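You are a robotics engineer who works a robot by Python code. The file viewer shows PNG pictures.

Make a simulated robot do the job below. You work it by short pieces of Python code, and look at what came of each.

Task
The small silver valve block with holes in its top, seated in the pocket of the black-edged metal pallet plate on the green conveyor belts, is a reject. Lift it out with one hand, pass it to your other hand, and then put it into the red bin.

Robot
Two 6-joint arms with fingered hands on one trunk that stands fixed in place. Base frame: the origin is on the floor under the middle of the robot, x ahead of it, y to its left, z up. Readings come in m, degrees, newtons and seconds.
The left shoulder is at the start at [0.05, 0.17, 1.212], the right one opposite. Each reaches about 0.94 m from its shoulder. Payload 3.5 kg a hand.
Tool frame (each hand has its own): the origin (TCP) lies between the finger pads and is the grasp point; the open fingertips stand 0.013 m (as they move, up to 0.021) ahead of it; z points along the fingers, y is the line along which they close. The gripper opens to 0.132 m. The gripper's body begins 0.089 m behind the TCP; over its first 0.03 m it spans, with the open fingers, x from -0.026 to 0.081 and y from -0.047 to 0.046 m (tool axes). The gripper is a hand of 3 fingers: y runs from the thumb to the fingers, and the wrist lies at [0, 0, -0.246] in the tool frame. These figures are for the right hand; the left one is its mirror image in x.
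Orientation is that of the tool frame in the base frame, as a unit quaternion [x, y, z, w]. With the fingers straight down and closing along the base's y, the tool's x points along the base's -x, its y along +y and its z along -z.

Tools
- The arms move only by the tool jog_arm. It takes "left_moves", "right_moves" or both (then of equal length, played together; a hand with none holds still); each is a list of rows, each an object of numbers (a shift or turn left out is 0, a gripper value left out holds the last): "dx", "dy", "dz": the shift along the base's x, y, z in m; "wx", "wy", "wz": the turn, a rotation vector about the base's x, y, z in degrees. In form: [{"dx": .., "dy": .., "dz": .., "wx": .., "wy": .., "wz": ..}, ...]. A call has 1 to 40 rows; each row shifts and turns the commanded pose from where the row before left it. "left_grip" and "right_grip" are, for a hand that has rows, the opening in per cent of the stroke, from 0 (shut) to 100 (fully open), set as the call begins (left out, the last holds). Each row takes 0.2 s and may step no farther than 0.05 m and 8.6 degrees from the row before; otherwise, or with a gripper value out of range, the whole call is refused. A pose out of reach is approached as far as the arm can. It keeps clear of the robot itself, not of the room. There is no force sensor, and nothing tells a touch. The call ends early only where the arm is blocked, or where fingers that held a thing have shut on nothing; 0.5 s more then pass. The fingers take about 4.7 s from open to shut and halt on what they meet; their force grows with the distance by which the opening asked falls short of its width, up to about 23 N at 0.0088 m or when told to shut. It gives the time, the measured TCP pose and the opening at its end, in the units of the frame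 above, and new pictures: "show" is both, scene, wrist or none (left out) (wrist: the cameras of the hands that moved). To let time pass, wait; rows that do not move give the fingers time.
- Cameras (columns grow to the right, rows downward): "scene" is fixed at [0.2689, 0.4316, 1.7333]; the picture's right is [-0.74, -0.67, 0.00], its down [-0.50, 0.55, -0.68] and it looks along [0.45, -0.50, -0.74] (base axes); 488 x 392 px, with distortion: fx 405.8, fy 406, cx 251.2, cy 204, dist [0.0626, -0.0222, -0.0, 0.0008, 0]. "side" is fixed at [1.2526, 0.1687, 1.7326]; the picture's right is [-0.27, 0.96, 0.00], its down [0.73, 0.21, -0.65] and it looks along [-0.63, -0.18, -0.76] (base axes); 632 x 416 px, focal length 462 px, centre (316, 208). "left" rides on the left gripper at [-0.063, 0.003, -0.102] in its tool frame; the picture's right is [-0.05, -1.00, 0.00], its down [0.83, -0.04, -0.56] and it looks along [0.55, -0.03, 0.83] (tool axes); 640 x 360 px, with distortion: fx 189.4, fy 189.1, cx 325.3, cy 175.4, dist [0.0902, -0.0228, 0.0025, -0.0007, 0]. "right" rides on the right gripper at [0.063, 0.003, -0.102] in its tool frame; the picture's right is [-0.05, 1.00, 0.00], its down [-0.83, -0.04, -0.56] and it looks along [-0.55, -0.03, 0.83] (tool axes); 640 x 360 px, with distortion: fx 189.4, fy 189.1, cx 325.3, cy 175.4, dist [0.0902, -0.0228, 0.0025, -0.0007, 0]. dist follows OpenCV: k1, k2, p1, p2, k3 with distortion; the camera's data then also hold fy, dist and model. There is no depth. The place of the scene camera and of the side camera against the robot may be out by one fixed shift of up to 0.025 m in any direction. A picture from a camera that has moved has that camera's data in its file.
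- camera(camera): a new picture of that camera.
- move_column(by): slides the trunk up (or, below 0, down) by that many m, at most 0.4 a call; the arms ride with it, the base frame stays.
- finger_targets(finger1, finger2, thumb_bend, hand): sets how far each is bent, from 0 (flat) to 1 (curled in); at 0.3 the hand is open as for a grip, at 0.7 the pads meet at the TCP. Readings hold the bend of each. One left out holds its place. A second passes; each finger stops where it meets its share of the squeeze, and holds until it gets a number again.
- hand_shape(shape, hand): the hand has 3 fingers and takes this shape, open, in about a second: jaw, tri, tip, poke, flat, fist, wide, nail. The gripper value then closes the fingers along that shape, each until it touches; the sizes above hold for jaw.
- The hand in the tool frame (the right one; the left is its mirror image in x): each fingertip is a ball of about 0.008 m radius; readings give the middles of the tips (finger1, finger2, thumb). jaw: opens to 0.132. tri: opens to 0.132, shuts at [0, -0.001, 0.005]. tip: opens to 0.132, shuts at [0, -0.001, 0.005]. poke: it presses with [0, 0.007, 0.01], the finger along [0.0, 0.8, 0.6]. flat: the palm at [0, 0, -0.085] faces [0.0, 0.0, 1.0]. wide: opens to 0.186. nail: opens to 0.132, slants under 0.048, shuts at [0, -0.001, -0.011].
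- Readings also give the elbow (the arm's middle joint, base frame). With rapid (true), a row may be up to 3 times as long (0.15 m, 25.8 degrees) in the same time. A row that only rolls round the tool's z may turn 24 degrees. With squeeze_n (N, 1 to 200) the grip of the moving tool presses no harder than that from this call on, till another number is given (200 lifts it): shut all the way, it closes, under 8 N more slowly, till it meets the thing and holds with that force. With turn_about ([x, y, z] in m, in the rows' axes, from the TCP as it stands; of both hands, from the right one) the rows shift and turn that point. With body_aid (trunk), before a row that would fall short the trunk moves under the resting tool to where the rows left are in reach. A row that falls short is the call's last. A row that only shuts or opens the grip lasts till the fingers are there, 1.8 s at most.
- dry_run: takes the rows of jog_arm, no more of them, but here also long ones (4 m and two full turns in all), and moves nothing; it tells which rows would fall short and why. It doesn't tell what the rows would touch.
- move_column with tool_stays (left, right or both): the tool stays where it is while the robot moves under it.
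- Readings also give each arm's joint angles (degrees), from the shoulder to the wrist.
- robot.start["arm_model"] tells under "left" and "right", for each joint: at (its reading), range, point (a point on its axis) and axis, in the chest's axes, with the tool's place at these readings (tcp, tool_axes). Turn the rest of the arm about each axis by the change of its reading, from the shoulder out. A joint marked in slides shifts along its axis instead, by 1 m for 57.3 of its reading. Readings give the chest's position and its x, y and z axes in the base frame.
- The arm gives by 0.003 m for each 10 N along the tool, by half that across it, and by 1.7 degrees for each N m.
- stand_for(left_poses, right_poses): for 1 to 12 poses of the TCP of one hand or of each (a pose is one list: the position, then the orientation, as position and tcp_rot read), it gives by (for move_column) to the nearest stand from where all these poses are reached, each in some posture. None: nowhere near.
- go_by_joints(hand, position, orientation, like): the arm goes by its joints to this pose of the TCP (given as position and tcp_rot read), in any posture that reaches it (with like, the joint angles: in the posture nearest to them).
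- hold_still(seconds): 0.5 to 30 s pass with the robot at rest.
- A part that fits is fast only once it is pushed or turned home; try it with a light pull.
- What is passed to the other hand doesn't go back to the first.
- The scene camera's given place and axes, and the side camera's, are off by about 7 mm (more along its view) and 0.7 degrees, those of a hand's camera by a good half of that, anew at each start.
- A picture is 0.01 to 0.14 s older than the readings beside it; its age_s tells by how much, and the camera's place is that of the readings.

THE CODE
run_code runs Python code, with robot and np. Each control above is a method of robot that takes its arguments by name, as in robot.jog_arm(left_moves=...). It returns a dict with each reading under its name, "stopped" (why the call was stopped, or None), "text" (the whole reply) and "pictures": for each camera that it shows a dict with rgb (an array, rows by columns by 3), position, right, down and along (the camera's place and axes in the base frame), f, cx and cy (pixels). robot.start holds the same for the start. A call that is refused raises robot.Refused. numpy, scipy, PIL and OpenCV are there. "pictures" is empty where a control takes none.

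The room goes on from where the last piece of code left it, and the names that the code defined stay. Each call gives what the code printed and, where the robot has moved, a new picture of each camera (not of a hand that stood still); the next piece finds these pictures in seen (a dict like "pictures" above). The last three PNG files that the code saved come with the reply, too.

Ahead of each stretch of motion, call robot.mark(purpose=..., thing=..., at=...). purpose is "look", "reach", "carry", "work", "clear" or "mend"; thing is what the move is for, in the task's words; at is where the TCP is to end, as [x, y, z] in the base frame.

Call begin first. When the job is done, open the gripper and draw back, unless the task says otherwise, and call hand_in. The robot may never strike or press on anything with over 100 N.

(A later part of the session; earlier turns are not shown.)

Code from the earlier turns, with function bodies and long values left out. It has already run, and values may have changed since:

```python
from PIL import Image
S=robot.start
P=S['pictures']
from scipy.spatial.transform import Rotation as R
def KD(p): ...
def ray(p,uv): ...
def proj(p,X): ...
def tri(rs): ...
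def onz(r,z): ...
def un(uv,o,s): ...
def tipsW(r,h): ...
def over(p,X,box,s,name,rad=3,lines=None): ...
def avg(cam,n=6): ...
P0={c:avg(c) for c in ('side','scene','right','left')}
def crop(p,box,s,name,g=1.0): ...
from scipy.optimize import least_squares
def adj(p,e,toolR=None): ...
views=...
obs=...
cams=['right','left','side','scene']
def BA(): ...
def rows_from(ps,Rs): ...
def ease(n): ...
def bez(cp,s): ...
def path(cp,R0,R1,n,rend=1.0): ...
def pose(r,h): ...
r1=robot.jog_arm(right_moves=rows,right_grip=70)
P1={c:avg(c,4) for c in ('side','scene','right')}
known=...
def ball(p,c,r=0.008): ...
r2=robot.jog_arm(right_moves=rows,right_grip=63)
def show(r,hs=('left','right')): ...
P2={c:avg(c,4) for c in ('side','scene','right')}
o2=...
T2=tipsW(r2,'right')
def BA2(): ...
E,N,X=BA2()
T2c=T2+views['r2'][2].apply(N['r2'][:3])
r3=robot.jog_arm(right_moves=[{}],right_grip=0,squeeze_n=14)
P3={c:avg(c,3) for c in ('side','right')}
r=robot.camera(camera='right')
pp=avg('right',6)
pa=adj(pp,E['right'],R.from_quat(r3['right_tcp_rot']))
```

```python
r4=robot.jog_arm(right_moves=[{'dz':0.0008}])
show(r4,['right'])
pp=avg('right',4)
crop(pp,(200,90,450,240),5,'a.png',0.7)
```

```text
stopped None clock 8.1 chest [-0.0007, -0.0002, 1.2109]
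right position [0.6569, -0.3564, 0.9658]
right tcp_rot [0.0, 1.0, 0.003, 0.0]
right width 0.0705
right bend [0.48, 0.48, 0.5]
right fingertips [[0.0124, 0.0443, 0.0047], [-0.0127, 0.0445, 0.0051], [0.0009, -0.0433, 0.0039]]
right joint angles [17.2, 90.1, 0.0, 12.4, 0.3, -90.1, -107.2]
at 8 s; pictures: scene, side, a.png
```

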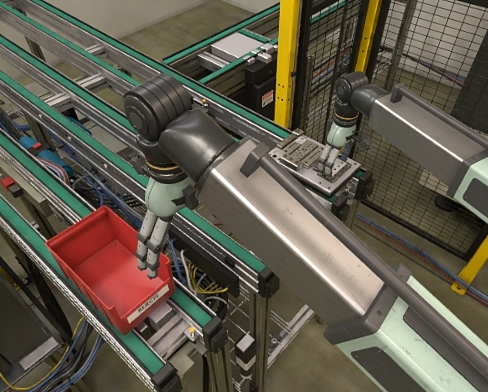

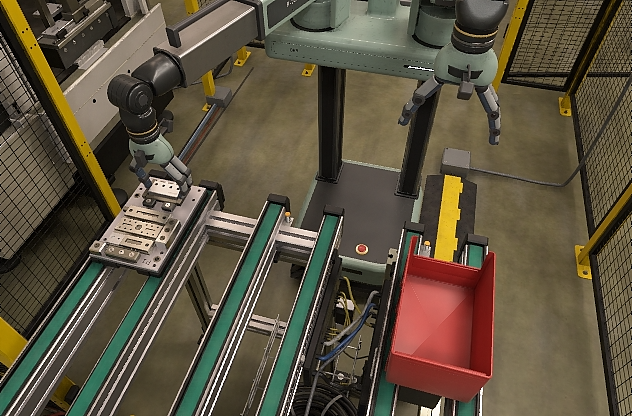

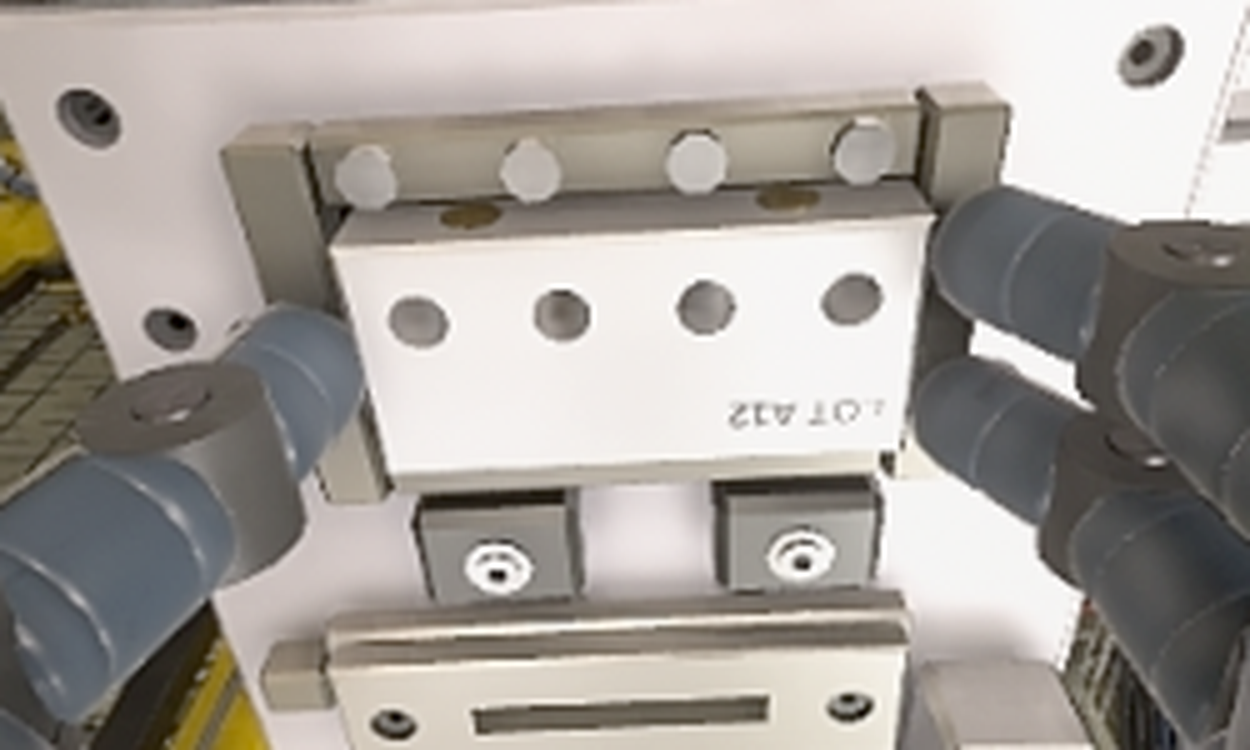

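```python
robot.mark(purpose='carry',thing='silver valve block',at=[0.657,-0.3564,0.976])
r5=robot.jog_arm(right_moves=[{'dz':d} for d in (0.0005,0.0005,0.001,0.002,0.003,0.002)])
show(r5,['right'])
P5={c:avg(c,3) for c in ('side','right')}
crop(P5['right'],(200,90,450,240),5,'a.png',0.7)
crop(P5['side'],(125,150,205,220),12,'b.png')
```

```text
stopped None clock 10.0 chest [-0.0007, -0.0002, 1.2111]
right position [0.6591, -0.3564, 0.9732]
right tcp_rot [-0.001, 1.0, 0.0, 0.0]
right width 0.0536
right bend [0.53, 0.53, 0.55]
right fingertips [[0.0124, 0.0358, 0.0043], [-0.0118, 0.0361, 0.0044], [-0.0006, -0.0322, 0.0029]]
right joint angles [17.1, 90.7, 0.0, 12.4, 0.1, -90.7, -107.1]
at 10 s; pictures: scene, right, side, a.png, b.png
```

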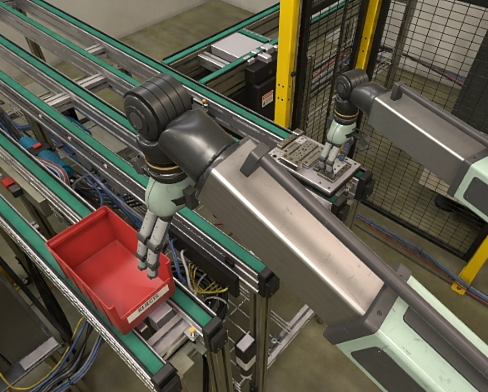

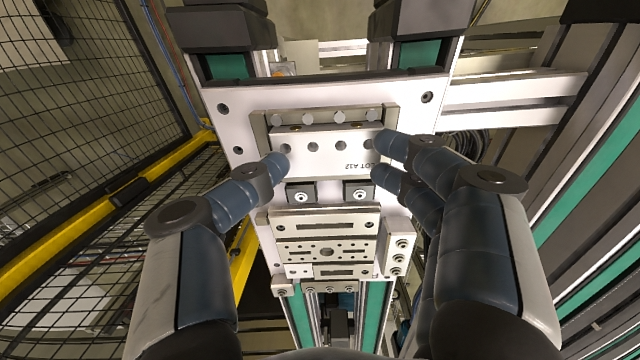

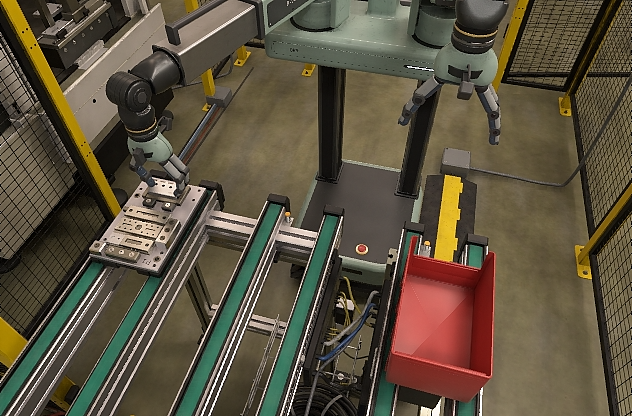

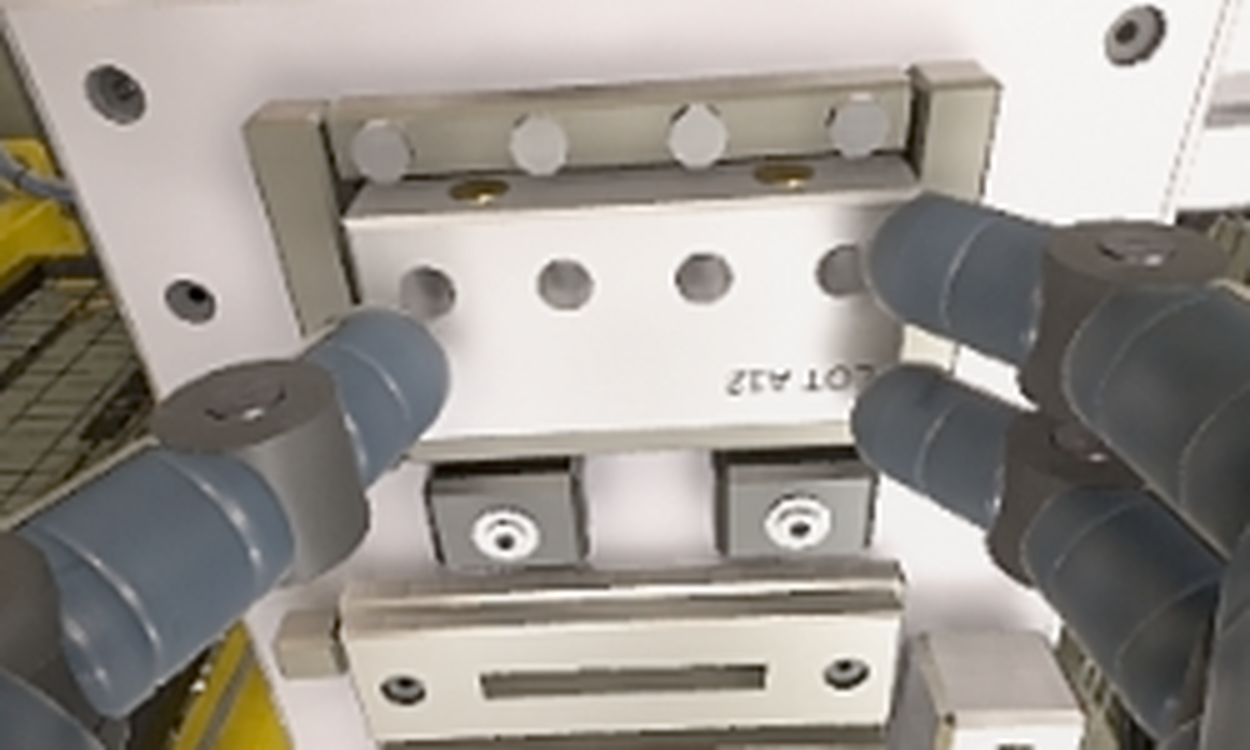

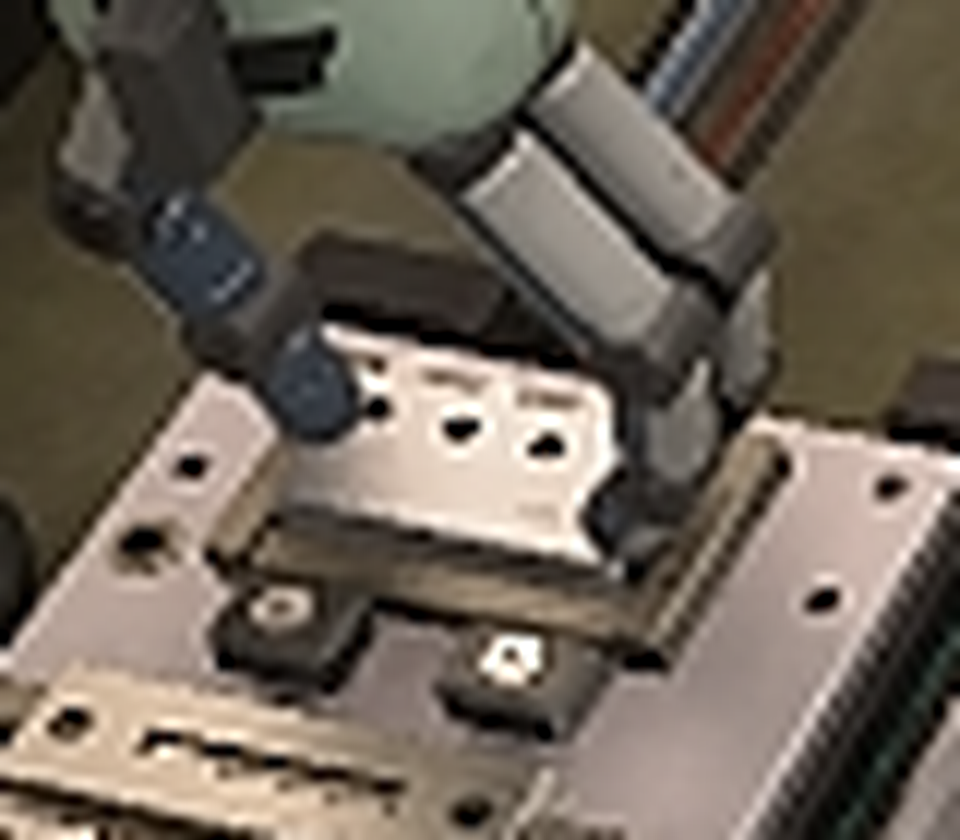

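```python
P5={c:avg(c,10) for c in ('side','right','scene','left')}
def mosaic(items,name,cols):
    ims=[]
    for p,box,s,g in items:
        a=(255*(p['rgb']/255.)**g).astype(np.uint8)
        im=Image.fromarray(a).crop(box); ims.append(im.resize((im.width*s,im.height*s),Image.BICUBIC))
    w=max(i.width for i in ims); h=max(i.height for i in ims)
    M=Image.new('RGB',(w*cols,h*((len(ims)+cols-1)//cols)))
    for k,i in enumerate(ims): M.paste(i,(w*(k%cols),h*(k//cols)))
    M.save(name)
mosaic([(P5['scene'],(128,245,168,285),14,.7),(P5['side'],(390,95,430,135),14,.6),(P5['side'],(475,112,515,152),14,.6),(P1['scene'],(310,135,350,175),14,.7)],'a.png',2)
mosaic([(P5['right'],(240,135,300,205),10,.6),(P5['right'],(360,120,425,200),10,.6)],'b.png',2)
mosaic([(P5['left'],(165,115,240,200),8,.6),(P5['left'],(410,140,485,210),8,.6),(P0['right'],(160,140,235,210),8,.6),(P0['right'],(420,115,495,200),8,.6)],'c.png',2)
```

```text
at 10 s; pictures: a.png, b.png, c.png
```

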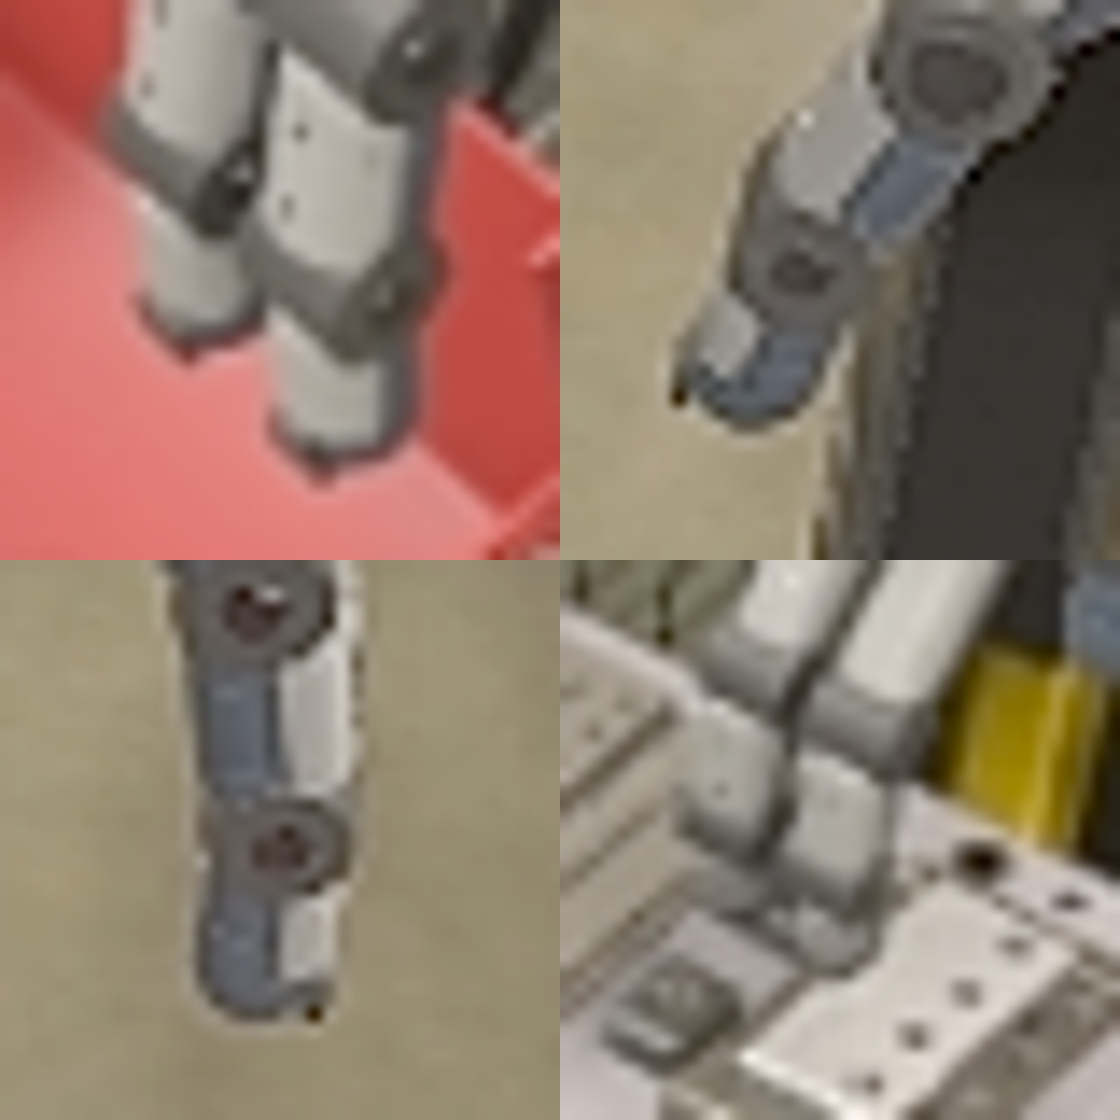

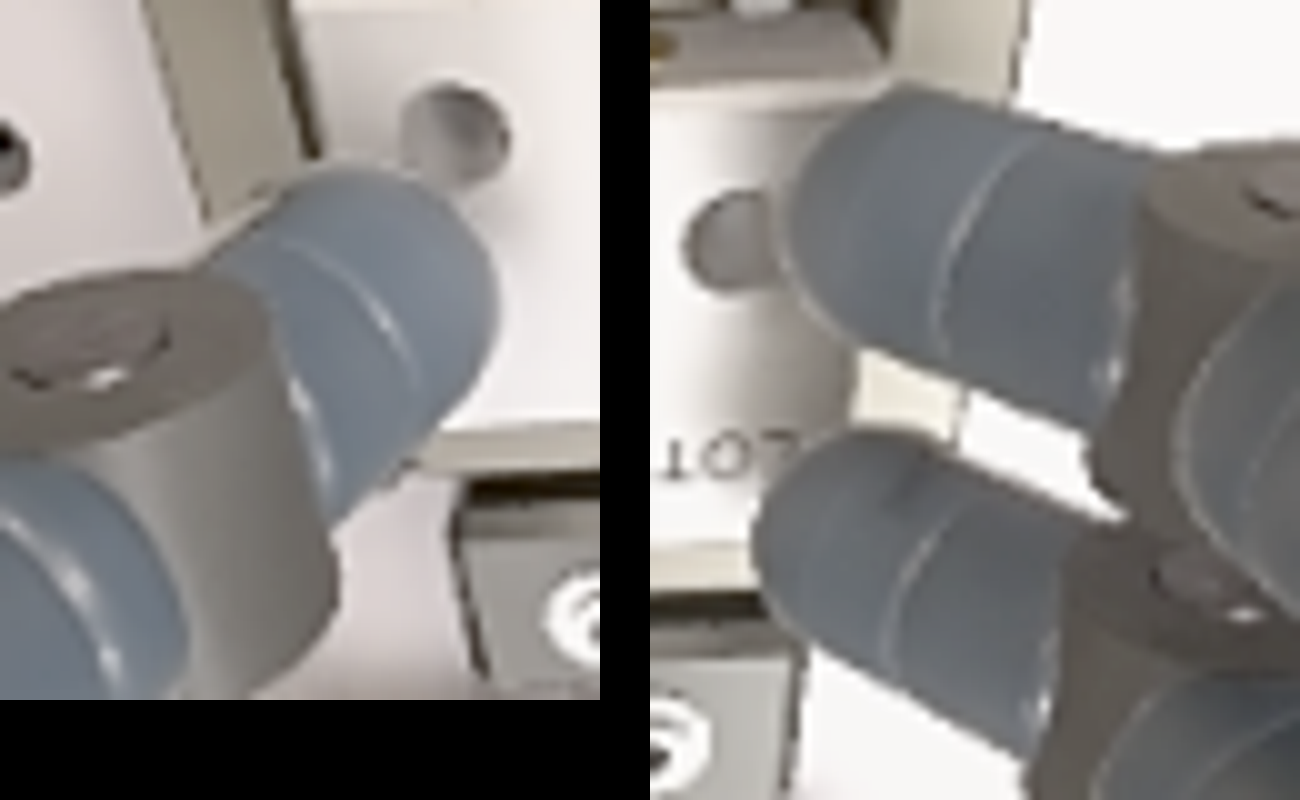

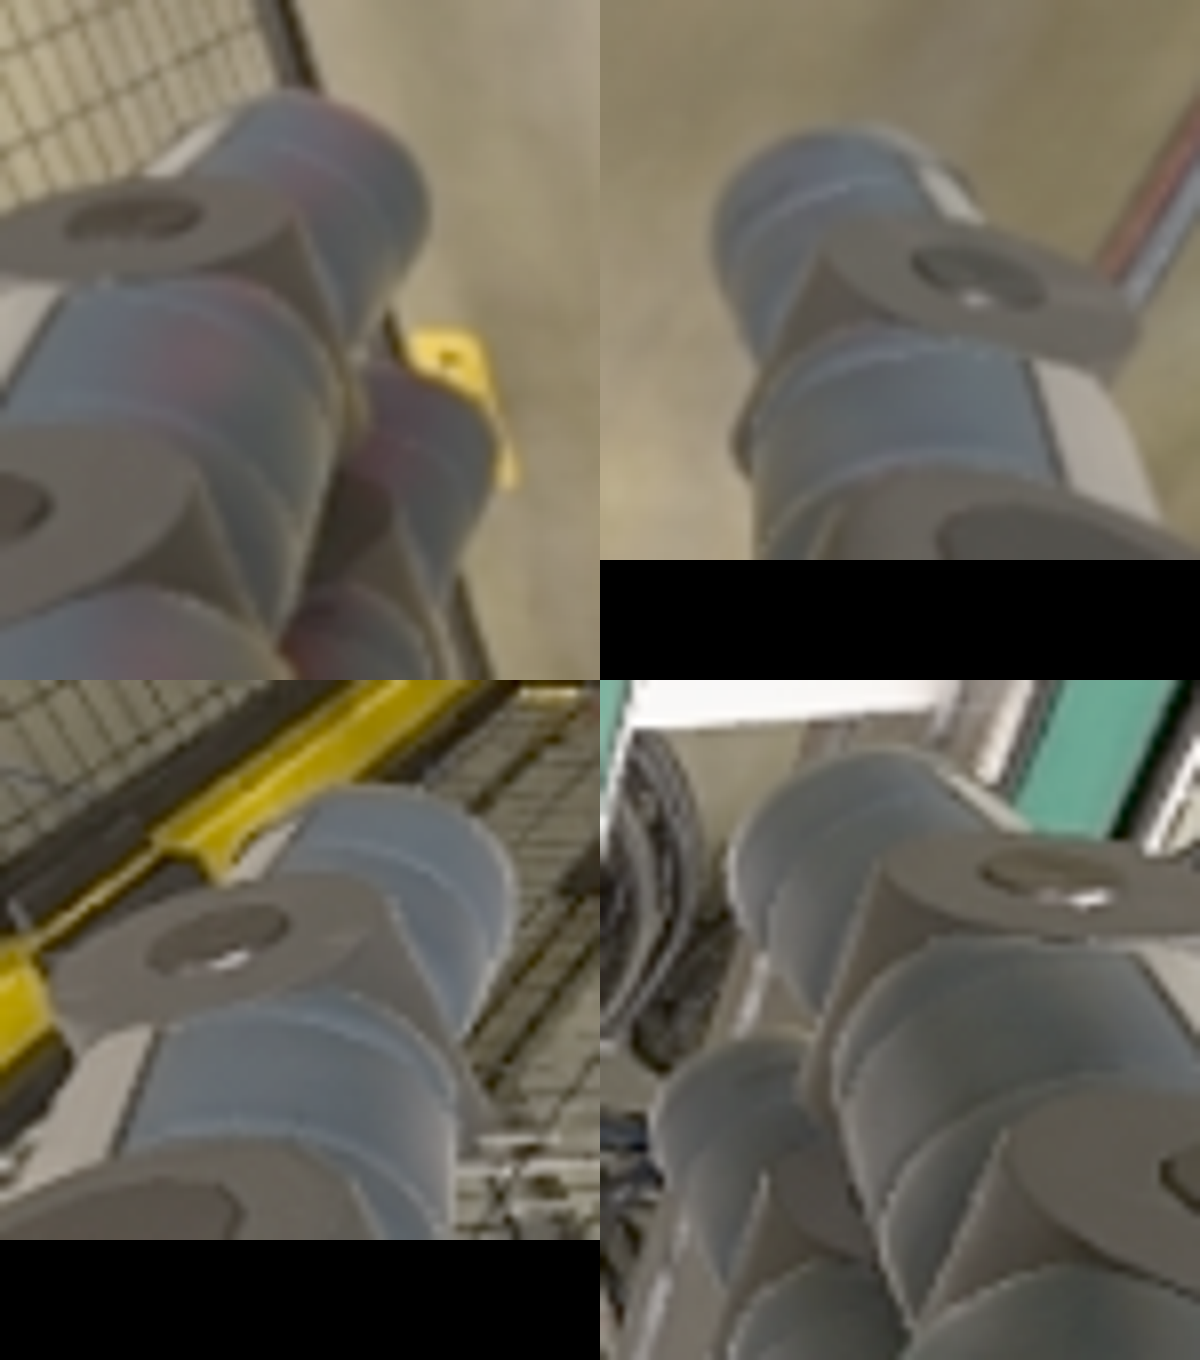

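```python
mosaic([(P2['right'],(238,108,288,150),12,.8),(P2['right'],(360,100,410,142),12,.8),(P2['right'],(255,165,305,207),12,.8),(P2['right'],(350,160,400,202),12,1.3)],'a.png',2)
mosaic([(P1['right'],(262,85,302,120),15,1),(P1['right'],(348,80,388,115),15,1),(P1['right'],(270,130,310,165),15,1),(P1['right'],(342,128,382,163),15,1)],'b.png',2)
def toolcam(p,r,h):
    t,Q=pose(r,h); q=adj(p,E[h],Q); q['position']=Q.inv().apply(q['position']-t)
    for k in('right','down','along'): q[k]=Q.inv().apply(q[k])
    return q
def onx(r,x):
    o,d=r; return o+d*(x-o[0])/d[0]
tc=toolcam(P3['right'],r3,'right')
for nm,r,f,t in [('open',S,un((1035-600,875-680),(420,115),8),un((220,940-680),(160,140),8)),('r2',r2,un((1232,250),(200,90),5),un((115,403),(200,90),5)),('r3',r3,un((1213,253),(200,90),5),un((160,402),(200,90),5)),('r5',r5,un((1133,252),(200,90),5),un((245,400),(200,90),5))]:
    a=onx(ray(tc,f),0.0225); b=onx(ray(tc,t),0.0115); ft=np.array(r['right_fingertips'])
    da=ft[0]-a; db=ft[2]-b
    print(nm,a,b,'finger slant',np.degrees(np.arctan2(-da[1],da[2])),np.hypot(*da[1:]),'thumb',np.degrees(np.arctan2(db[1],db[2])),np.hypot(*db[1:]))
```

```text
open [ 0.0225  0.0624 -0.0253] [ 0.0115 -0.067  -0.0237] finger slant -20.317296692681936 0.033450565213130966 thumb -15.413627006017542 0.02901850776284145
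r2 [ 0.0225  0.0519 -0.0244] [ 0.0115 -0.0506 -0.0233] finger slant 4.880061717122894 0.028962214844987087 thumb -2.3652567895045644 0.02837149709499407
r3 [ 0.0225  0.0501 -0.0247] [ 0.0115 -0.0463 -0.0235] finger slant 8.880916512193854 0.029398738057039606 thumb 4.7682741868548355 0.02761595430128735
r5 [ 0.0225  0.0441 -0.0236] [ 0.0115 -0.0381 -0.0238] finger slant 16.54113961235849 0.029124236592310802 thumb 12.403846435830133 0.027366228828141843
at 10 s; pictures: a.png, b.png
```

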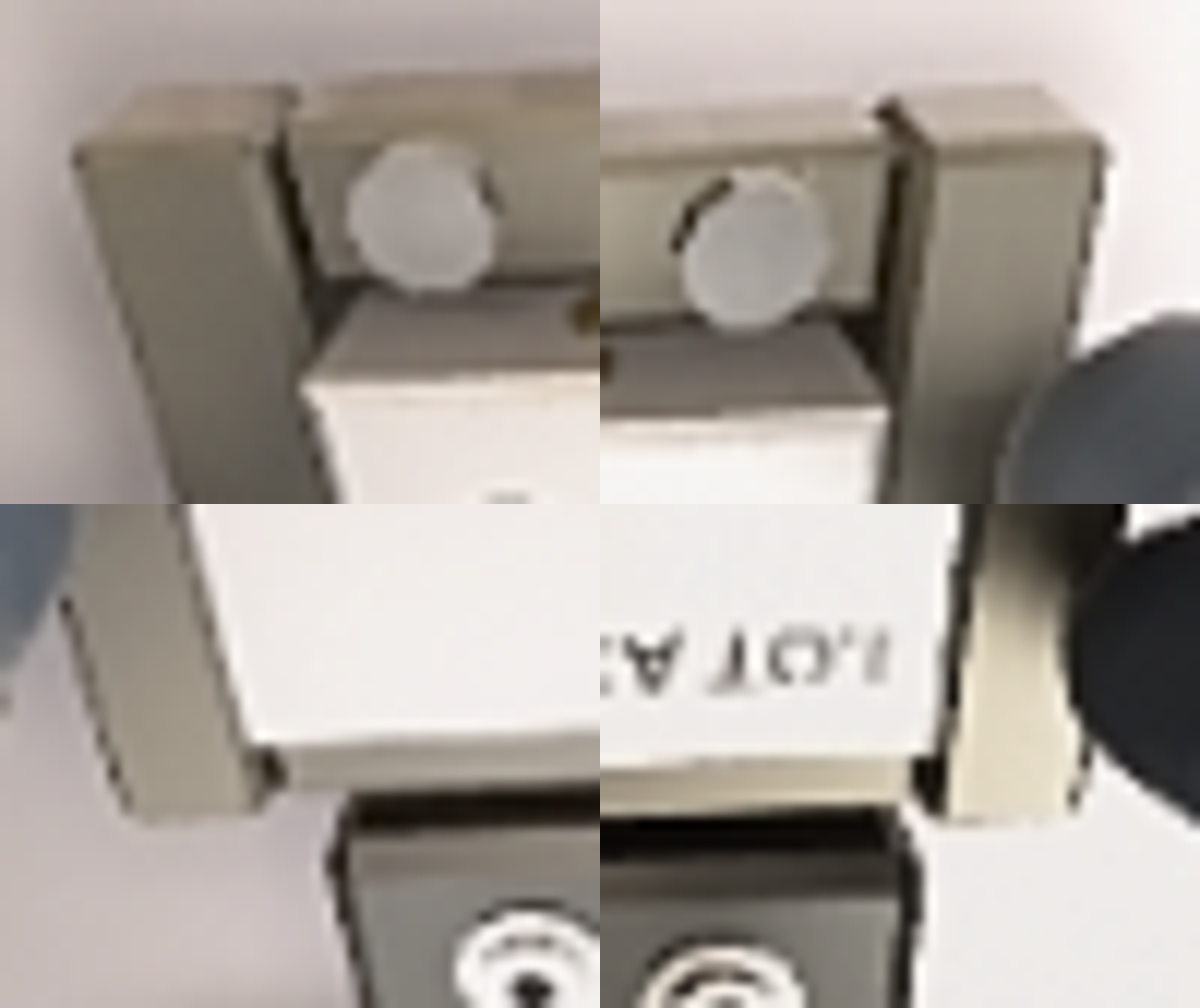

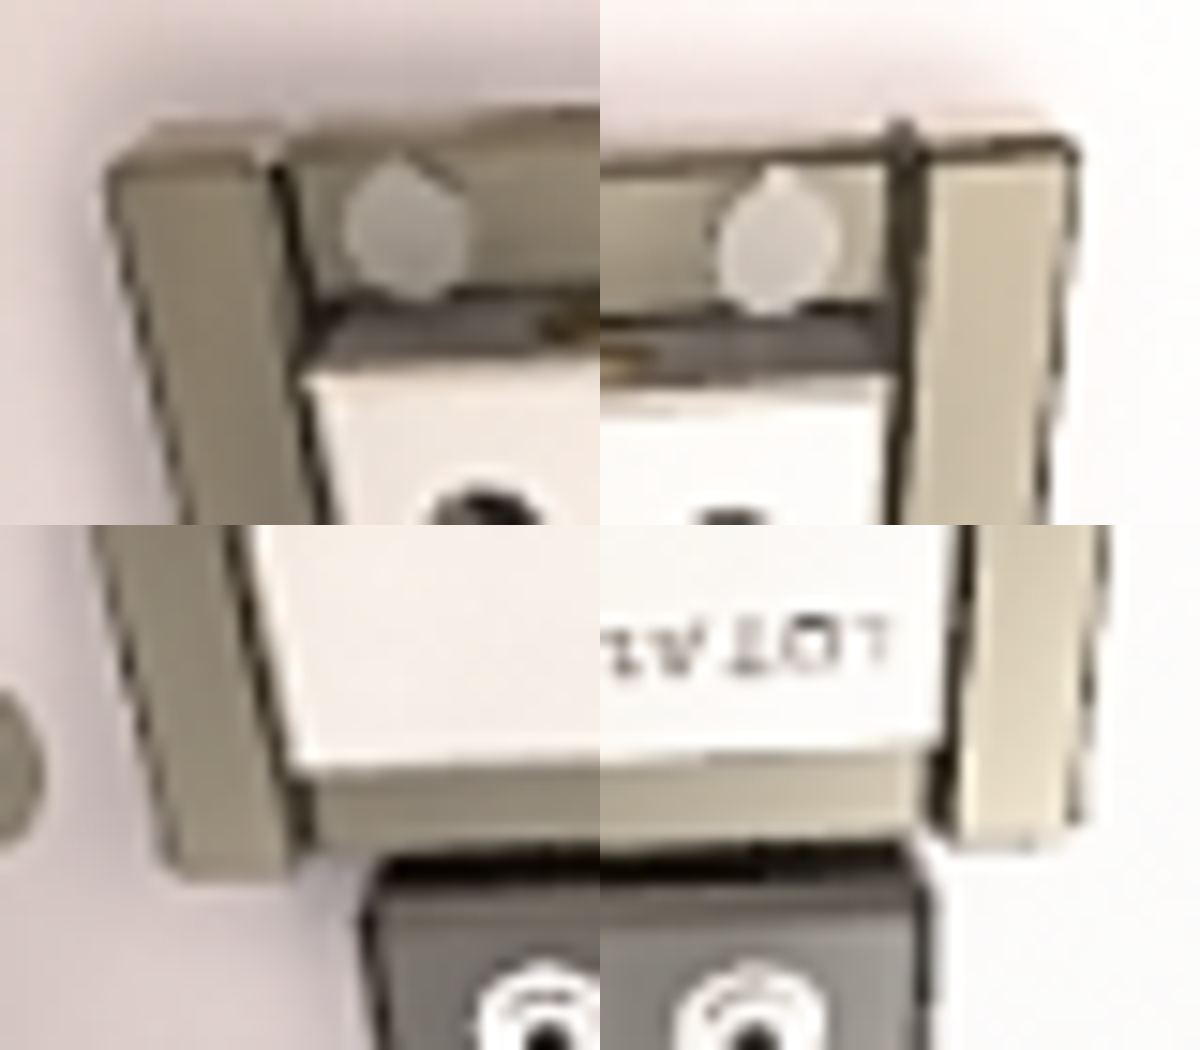

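```python
A1=adj(P1['right'],E['right']+N['r1'],views['r1'][2]); A2=adj(P2['right'],E['right']+N['r2'],views['r2'][2]); A0=adj(P['right'],E['right']+N['r0'],views['r0'][2])
SD=adj(P0['side'],E['side']); SC=adj(P0['scene'],E['scene'])
u1=lambda uv:ray(A1,un(uv,(200,40),5)); u2=lambda uv:ray(A2,un(uv,(200,90),5)); u0=lambda uv:ray(A0,un(uv,(270,105),16))
us=lambda uv:ray(SD,un(uv,(135,170),16)); uc=lambda uv:ray(SC,un(uv,(305,148),16))
for a,b,c,d in [((447,302),(366,181),(215,247),(682,278)),((563,297),(530,175),(384,238),(622,345)),((679,290),(695,165),(548,229),(558,403)),((798,282),(863,155),(713,221),None)]:
    print('stud',tri([u1(a),u2(b),u0(c)]), tri([u1(a),u2(b),u0(c),uc(d)]) if d else '')
for a,b in [((479,572),(425,512)),((584,567),(564,506)),((704,563),(727,503)),((811,558),(871,498)),((487,648),(438,598)),((811,634),(868,586))]:
    print('clamp',tri([u1(a),u2(b)]))
# walls: tile pixels
t2=lambda uv,o:ray(A2,un(uv,o,12))
for nm,r_,x in [('near wall top L',t2((350,128),(238,108)),0.632),('end wall top L',t2((200,148),(238,108)),0.632),('near wall top R',t2((800-600,147),(360,100)),0.6317),('end wall top R',t2((1000-600,148),(360,100)),0.6317),
  ('foot R',t2((1000-600,90),(360,100)),0.6317),
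  ('far wall L',t2((315,792-504),(255,165)),0.6862),('far end L',t2((200,820-504),(255,165)),0.6862),('far wall R',t2((890-600,800-504),(350,160)),0.6862),('far end R',t2((1000-600,822-504),(350,160)),0.6862)]:
    print(nm,onx(r_,x))
def rect(x0,x1,y0,y1,z): return [(x0,y0,z),(x1,y0,z),(x1,y1,z),(x0,y1,z),(x0,y0,z)]
L=[rect(.6414,.6753,-.3935,-.322,.9618),rect(.6318,.6862,-.405,-.395,.9528),rect(.6318,.6862,-.321,-.311,.9528),rect(.6318,.641,-.394,-.322,.9505),rect(.677,.6862,-.394,-.322,.9505)]
over(A2,None,(230,95,420,220),7,'a.png',lines=L)
over(SD,None,(135,170,200,218),16,'b.png',lines=L)
```

```text
stud (array([ 0.6355, -0.3877,  0.9564]), array([0.0003, 0.0003, 0.0005])) (array([ 0.6348, -0.3869,  0.9598]), array([0.0001, 0.0007, 0.0005, 0.0008]))
stud (array([ 0.6357, -0.3679,  0.9556]), array([0.0001, 0.0002, 0.0001])) (array([ 0.6351, -0.3677,  0.9573]), array([0.0002, 0.0002, 0.0002, 0.0002]))
stud (array([ 0.6357, -0.348 ,  0.955 ]), array([0.0001, 0.0001, 0.0001])) (array([ 0.6351, -0.348 ,  0.9569]), array([0.0002, 0.0002, 0.0002, 0.0001]))
stud (array([ 0.6355, -0.328 ,  0.9553]), array([0.0001, 0.0002, 0.0001])) 
clamp (array([ 0.6879, -0.39  ,  0.9542]), array([0., 0.]))
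clamp (array([ 0.6877, -0.3685,  0.9544]), array([0.0001, 0.0001]))
clamp (array([ 0.6876, -0.3439,  0.9553]), array([0.0001, 0.0001]))
clamp (array([ 0.6876, -0.3224,  0.9554]), array([0.0001, 0.0001]))
clamp (array([ 0.7069, -0.3912,  0.9531]), array([0.0001, 0.0001]))
clamp (array([ 0.7057, -0.3214,  0.9552]), array([0.0001, 0.0001]))
near wall top L [ 0.632  -0.3917  0.9516]
end wall top L [ 0.632  -0.3985  0.954 ]
near wall top R [ 0.6317 -0.3251  0.9508]
end wall top R [ 0.6317 -0.316   0.9531]
foot R [ 0.6317 -0.3131  0.9429]
far wall L [ 0.6862 -0.3931  0.9518]
far end L [ 0.6862 -0.3999  0.9542]
far wall R [ 0.6862 -0.3216  0.951 ]
far end R [ 0.6862 -0.3154  0.9537]
at 10 s; pictures: a.png, b.png
```

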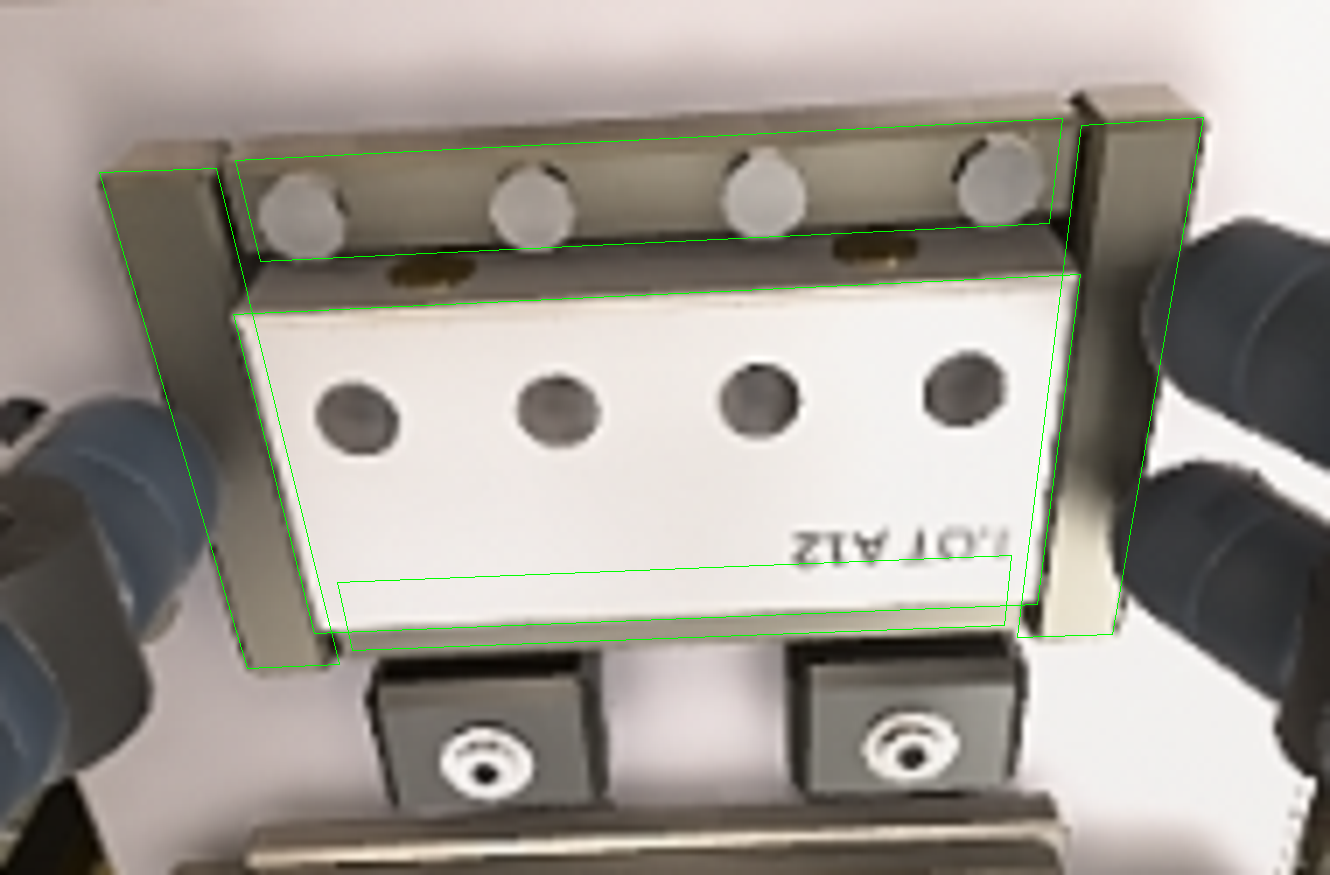

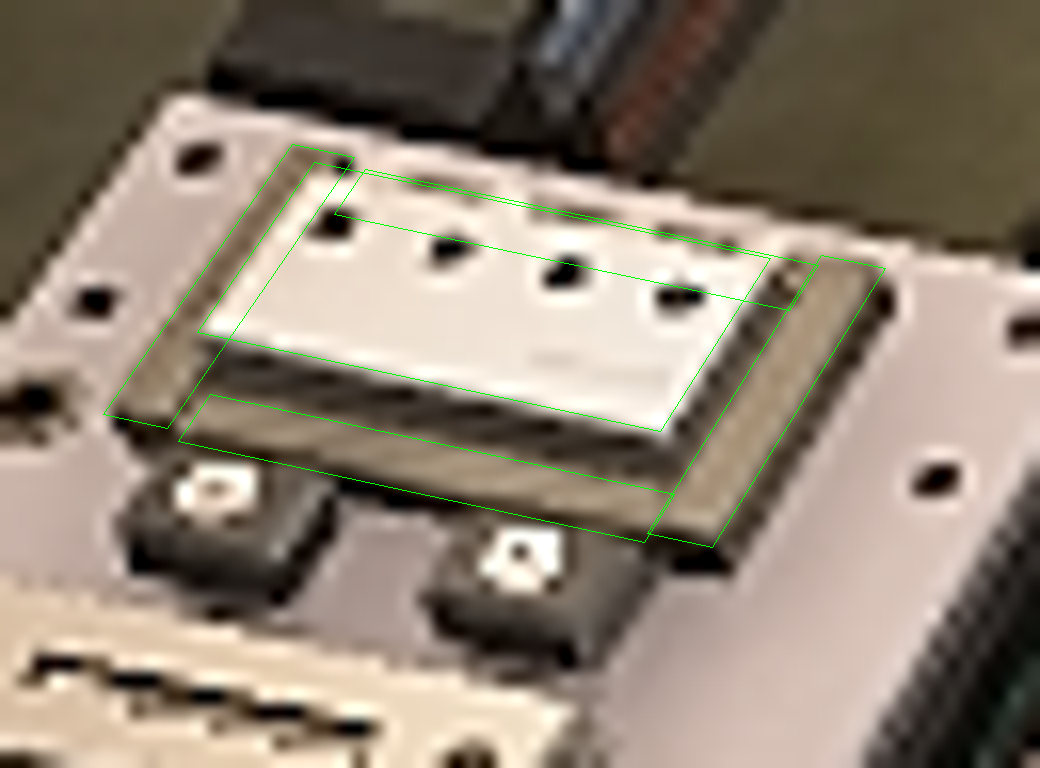

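```python
mosaic([(P3['right'],(368,122,408,190),12,.6),(pp,(368,122,408,190),12,.6)],'a.png',2)
mosaic([(P3['right'],(245,140,285,185),12,.6),(pp,(245,140,285,185),12,.6)],'b.png',2)
def holes(p,guess,rad=7):
    g=p['rgb'].astype(float).mean(2); out=[]
    for u,v in guess:
        for it in range(4):
            yy,xx=np.mgrid[:g.shape[0],:g.shape[1]]; m=(xx-u)**2+(yy-v)**2<=rad**2
            hi=np.percentile(g[m],92); w=np.clip((hi-15-g)/45,0,1)*m
            u,v=(w*xx).sum()/w.sum(),(w*yy).sum()/w.sum()
        out.append((u,v))
    return np.array(out)
def holes_tool(p,guess,rad=8):
    H=holes(p,guess,rad); rs=[ray(tc,h) for h in H]
    a=np.array([onz(r_,0.004) for r_ in rs]); sp=np.polyfit(np.arange(len(a)),a[:,1],1)[0]
    z=tc['position'][2]+(0.004-tc['position'][2])*0.018/sp
    return z,np.array([onz(r_,z) for r_ in rs]),H
g2=[un(o2[k],(200,90),5) for k in('h1','h2','h3','h4')]
g3=[un(uv,(200,90),5) for uv in [(415,322),(558,316),(703,308),(850,300)]]
print(holes_tool(P2['right'],g2)); print(holes_tool(P3['right'],g3)); print(holes_tool(pp,g3))
print(holes_tool(P5['right'],[un(uv,(200,90),5) for uv in [(565,284),(704,278)]]))
```

```text
(np.float64(0.003326605746078959), array([[ 0.0054, -0.0291,  0.0033],
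       [ 0.0053, -0.0111,  0.0033],
       [ 0.0053,  0.0068,  0.0033],
       [ 0.0055,  0.0249,  0.0033]]), array([[280.5291, 154.3565],
       [309.2939, 153.1932],
       [337.9811, 151.8542],
       [367.4043, 150.1894]]))
(np.float64(0.0031470250959663576), array([[ 0.0056, -0.028 ,  0.0031],
       [ 0.0055, -0.0099,  0.0031],
       [ 0.0057,  0.0081,  0.0031],
       [ 0.0057,  0.026 ,  0.0031]]), array([[282.2539, 154.1083],
       [311.2608, 152.9196],
       [340.0933, 151.3761],
       [369.3539, 149.9008]]))
(np.float64(0.0034498164772378825), array([[ 0.0055, -0.0275,  0.0034],
       [ 0.0055, -0.0095,  0.0034],
       [ 0.0057,  0.0085,  0.0034],
       [ 0.0059,  0.0265,  0.0034]]), array([[283.1265, 154.0056],
       [311.8748, 152.7165],
       [340.6598, 151.079 ],
       [370.0464, 149.4242]]))
(np.float64(0.00955542173466932), array([[ 0.0068, -0.0094,  0.0096],
       [ 0.0069,  0.0086,  0.0096]]), array([[312.4527, 146.5225],
       [340.2881, 145.1334]]))
at 10 s; pictures: a.png, b.png
```

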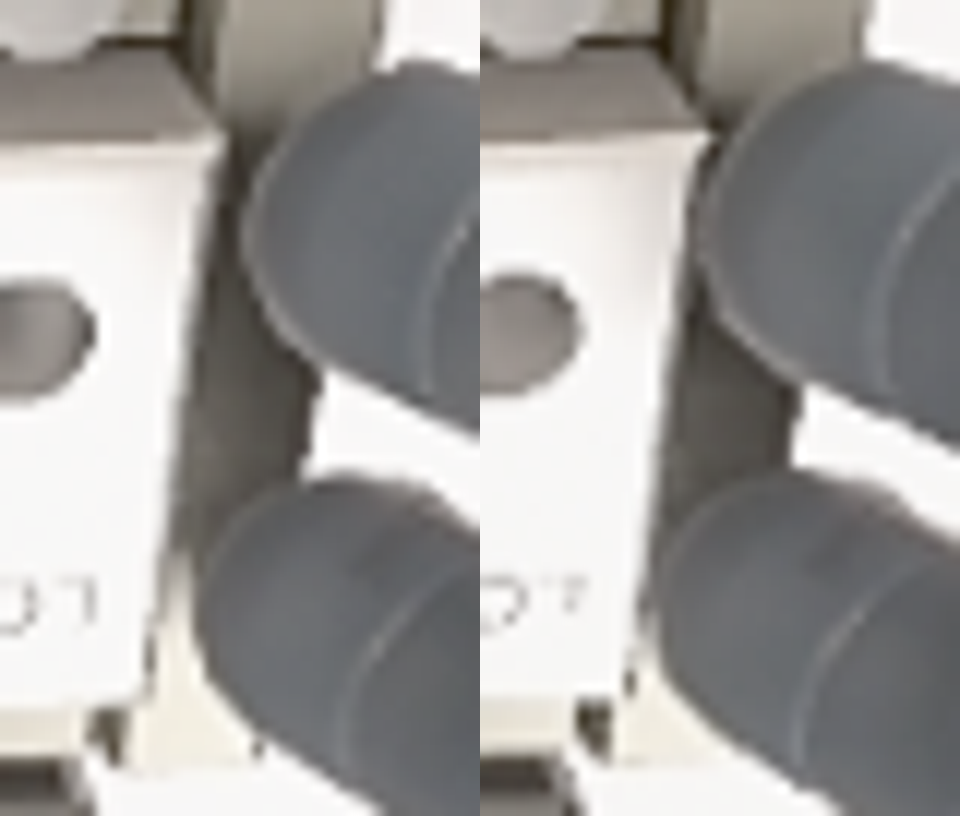

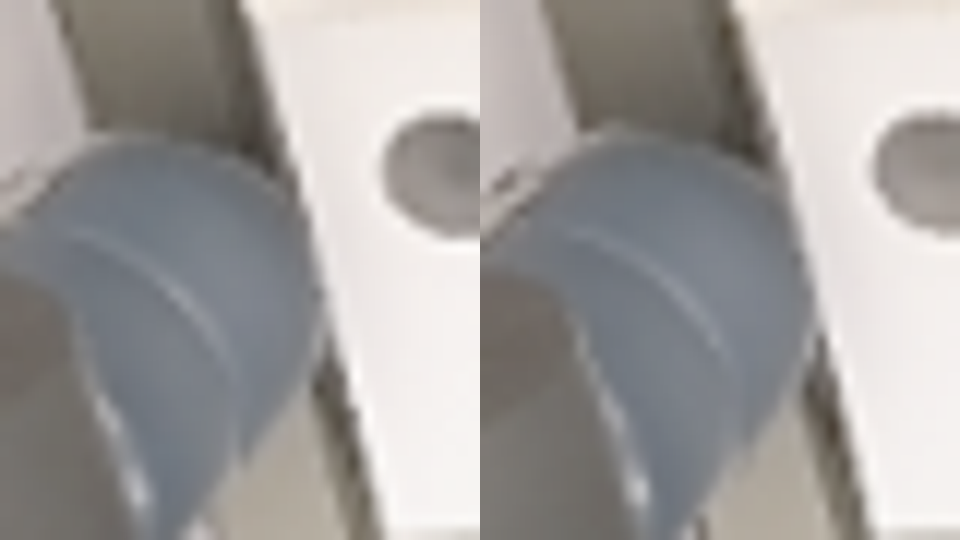

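```python
P4r=pp
robot.mark(purpose='mend',thing='silver valve block',at=[0.6585,-0.3572,0.9665])
r6=robot.jog_arm(right_moves=[{},{},{},{'dz':-0.001,'dy':-0.0003},{'dz':-0.002,'dy':-0.0004},{'dz':-0.001}],right_grip=58)
show(r6,['right'])
P6r=avg('right',5)
crop(P6r,(200,90,450,240),5,'a.png',0.7)
# camera shift against picture 2, from the plate (rectified, aligned)
def rectify(p,off,z=0.9438,res=0.0004):
    xs=np.arange(0.622,0.70,res); ys=np.arange(-0.435,-0.28,res); XX,YY=np.meshgrid(xs,ys,indexing='ij')
    W=np.c_[XX.ravel(),YY.ravel(),np.full(XX.size,z)]
    return W,XX.shape
from scipy.ndimage import map_coordinates, gaussian_filter
feats=[(X['p1'],.006),(X['p4'],.006),(X['s1'],.007),(X['s2'],.007)]+[(np.array([0.6357,y,0.9553]),.0045) for y in(-.388,-.368,-.348,-.328)]
def patch(c,r):
    g=np.linspace(-r,r,21); a,b=np.meshgrid(g,g); m=a*a+b*b<=r*r
    return c+np.c_[a[m],b[m],0*a[m]]
PT=[patch(*f) for f in feats]
def samp(g,W):
    uv=proj(A2,W); v=map_coordinates(g,[uv[:,1],uv[:,0]],order=1); return (v-v.mean())/v.std()
def camshift(p,x0=(0,0,0)):
    x=np.array(x0,float)
    for sg in(2.,0.8):
        g0=gaussian_filter(P2['right']['rgb'].astype(float).mean(2),sg); g=gaussian_filter(p['rgb'].astype(float).mean(2),sg)
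        ref=[samp(g0,W) for W in PT]
        x=least_squares(lambda d:np.concatenate([samp(g,W-d/1000)-a for W,a in zip(PT,ref)]),x+1e-3,diff_step=None).x
    return x
for nm,p_,x0 in [('r3',P3['right'],0),('r4',P4r,0),('r5',P5['right'],6),('r6',P6r,2)]: print(nm,camshift(p_,(0,0,x0)))
print(holes_tool(P6r,g3))
```

```text
stopped None clock 12.1 chest [-0.0004, -0.0004, 1.2109]
right position [0.6585, -0.3584, 0.969]
right tcp_rot [-0.001, 1.0, -0.001, 0.0]
right width 0.0767
right bend [0.46, 0.46, 0.47]
right fingertips [[0.0124, 0.047, 0.0057], [-0.0123, 0.047, 0.0049], [-0.0009, -0.0471, 0.0039]]
right joint angles [17.2, 90.3, 0.0, 12.4, 0.0, -90.3, -107.1]
r3 [ 0.2472  0.256  -0.0915]
r4 [ 0.21   -0.1177  0.2843]
r5 [ 1.4233 -0.6571  6.7636]
r6 [ 0.6483 -1.5468  2.1762]
(np.float64(0.005638878204043879), array([[ 0.0056, -0.0267,  0.0056],
       [ 0.0057, -0.0087,  0.0056],
       [ 0.0058,  0.0092,  0.0056],
       [ 0.0058,  0.0273,  0.0056]]), array([[284.9325, 152.1154],
       [313.2586, 150.7606],
       [341.6479, 149.348 ],
       [370.6104, 147.9067]]))
at 12 s; pictures: scene, right, side, a.png
```

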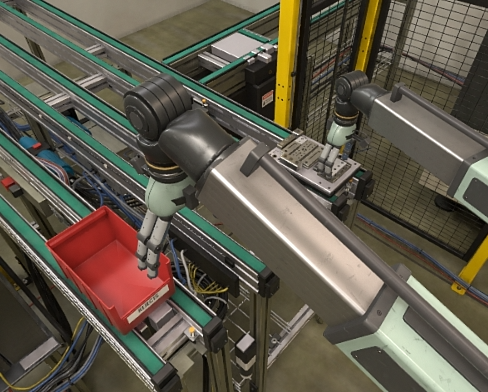

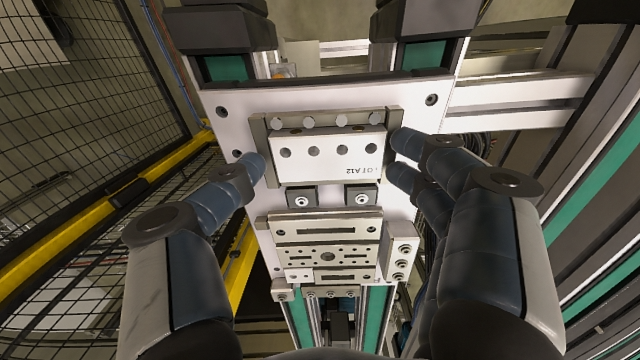

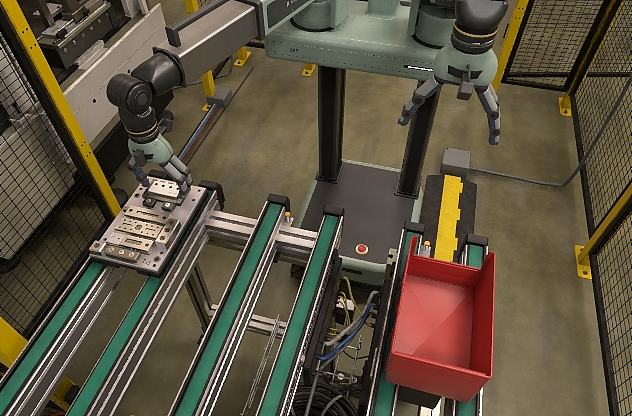

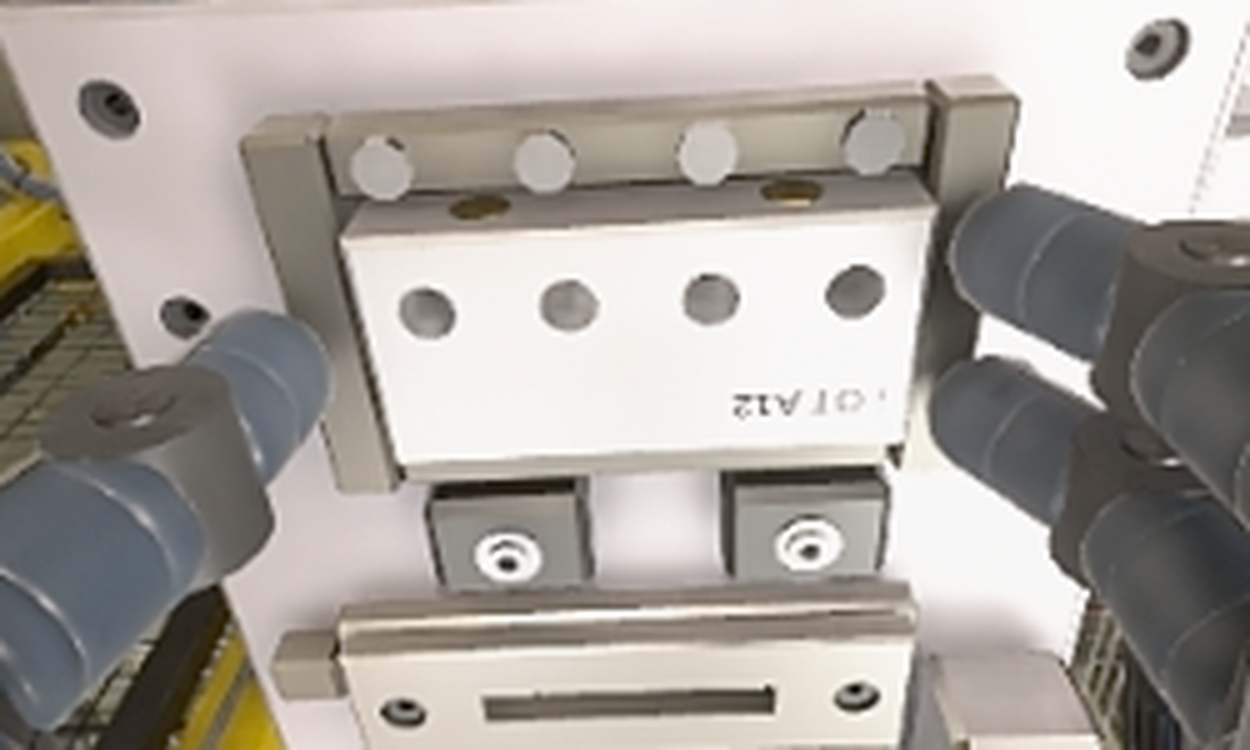

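```python
r=robot.jog_arm(right_moves=[{'dz':-0.0014}])
pq=avg('right',4); print(camshift(pq,(0.6,-1.5,1)))
r7=robot.jog_arm(right_moves=[{}],right_grip=0,squeeze_n=10)
show(r7,['right'])
P7r=avg('right',5)
crop(P7r,(200,90,450,240),5,'a.png',0.7)
print(camshift(P7r,(0.6,-1.5,1))); print(holes_tool(P7r,g3))
mosaic([(P7r,(245,132,290,190),12,.6),(P7r,(368,122,408,190),12,.6)],'b.png',2)
```

```text
[ 1.0117 -1.3105  0.6172]
stopped None clock 14.0 chest [-0.0004, -0.0002, 1.2109]
right position [0.6584, -0.3572, 0.9673]
right tcp_rot [-0.001, 1.0, 0.0, 0.0]
right width 0.0706
right bend [0.47, 0.47, 0.5]
right fingertips [[0.012, 0.0447, 0.005], [-0.0115, 0.0459, 0.005], [0.0005, -0.0432, 0.0048]]
right joint angles [17.1, 90.2, 0.0, 12.4, 0.1, -90.2, -107.1]
[ 0.8921 -0.7721  0.88  ]
(np.float64(0.004345475889094064), array([[ 0.0058, -0.0268,  0.0043],
       [ 0.006 , -0.0089,  0.0043],
       [ 0.006 ,  0.0091,  0.0043],
       [ 0.006 ,  0.0272,  0.0043]]), array([[284.3598, 152.8327],
       [312.8051, 151.3155],
       [341.5593, 149.9691],
       [370.8563, 148.4961]]))
at 14 s; pictures: scene, right, side, a.png, b.png
```

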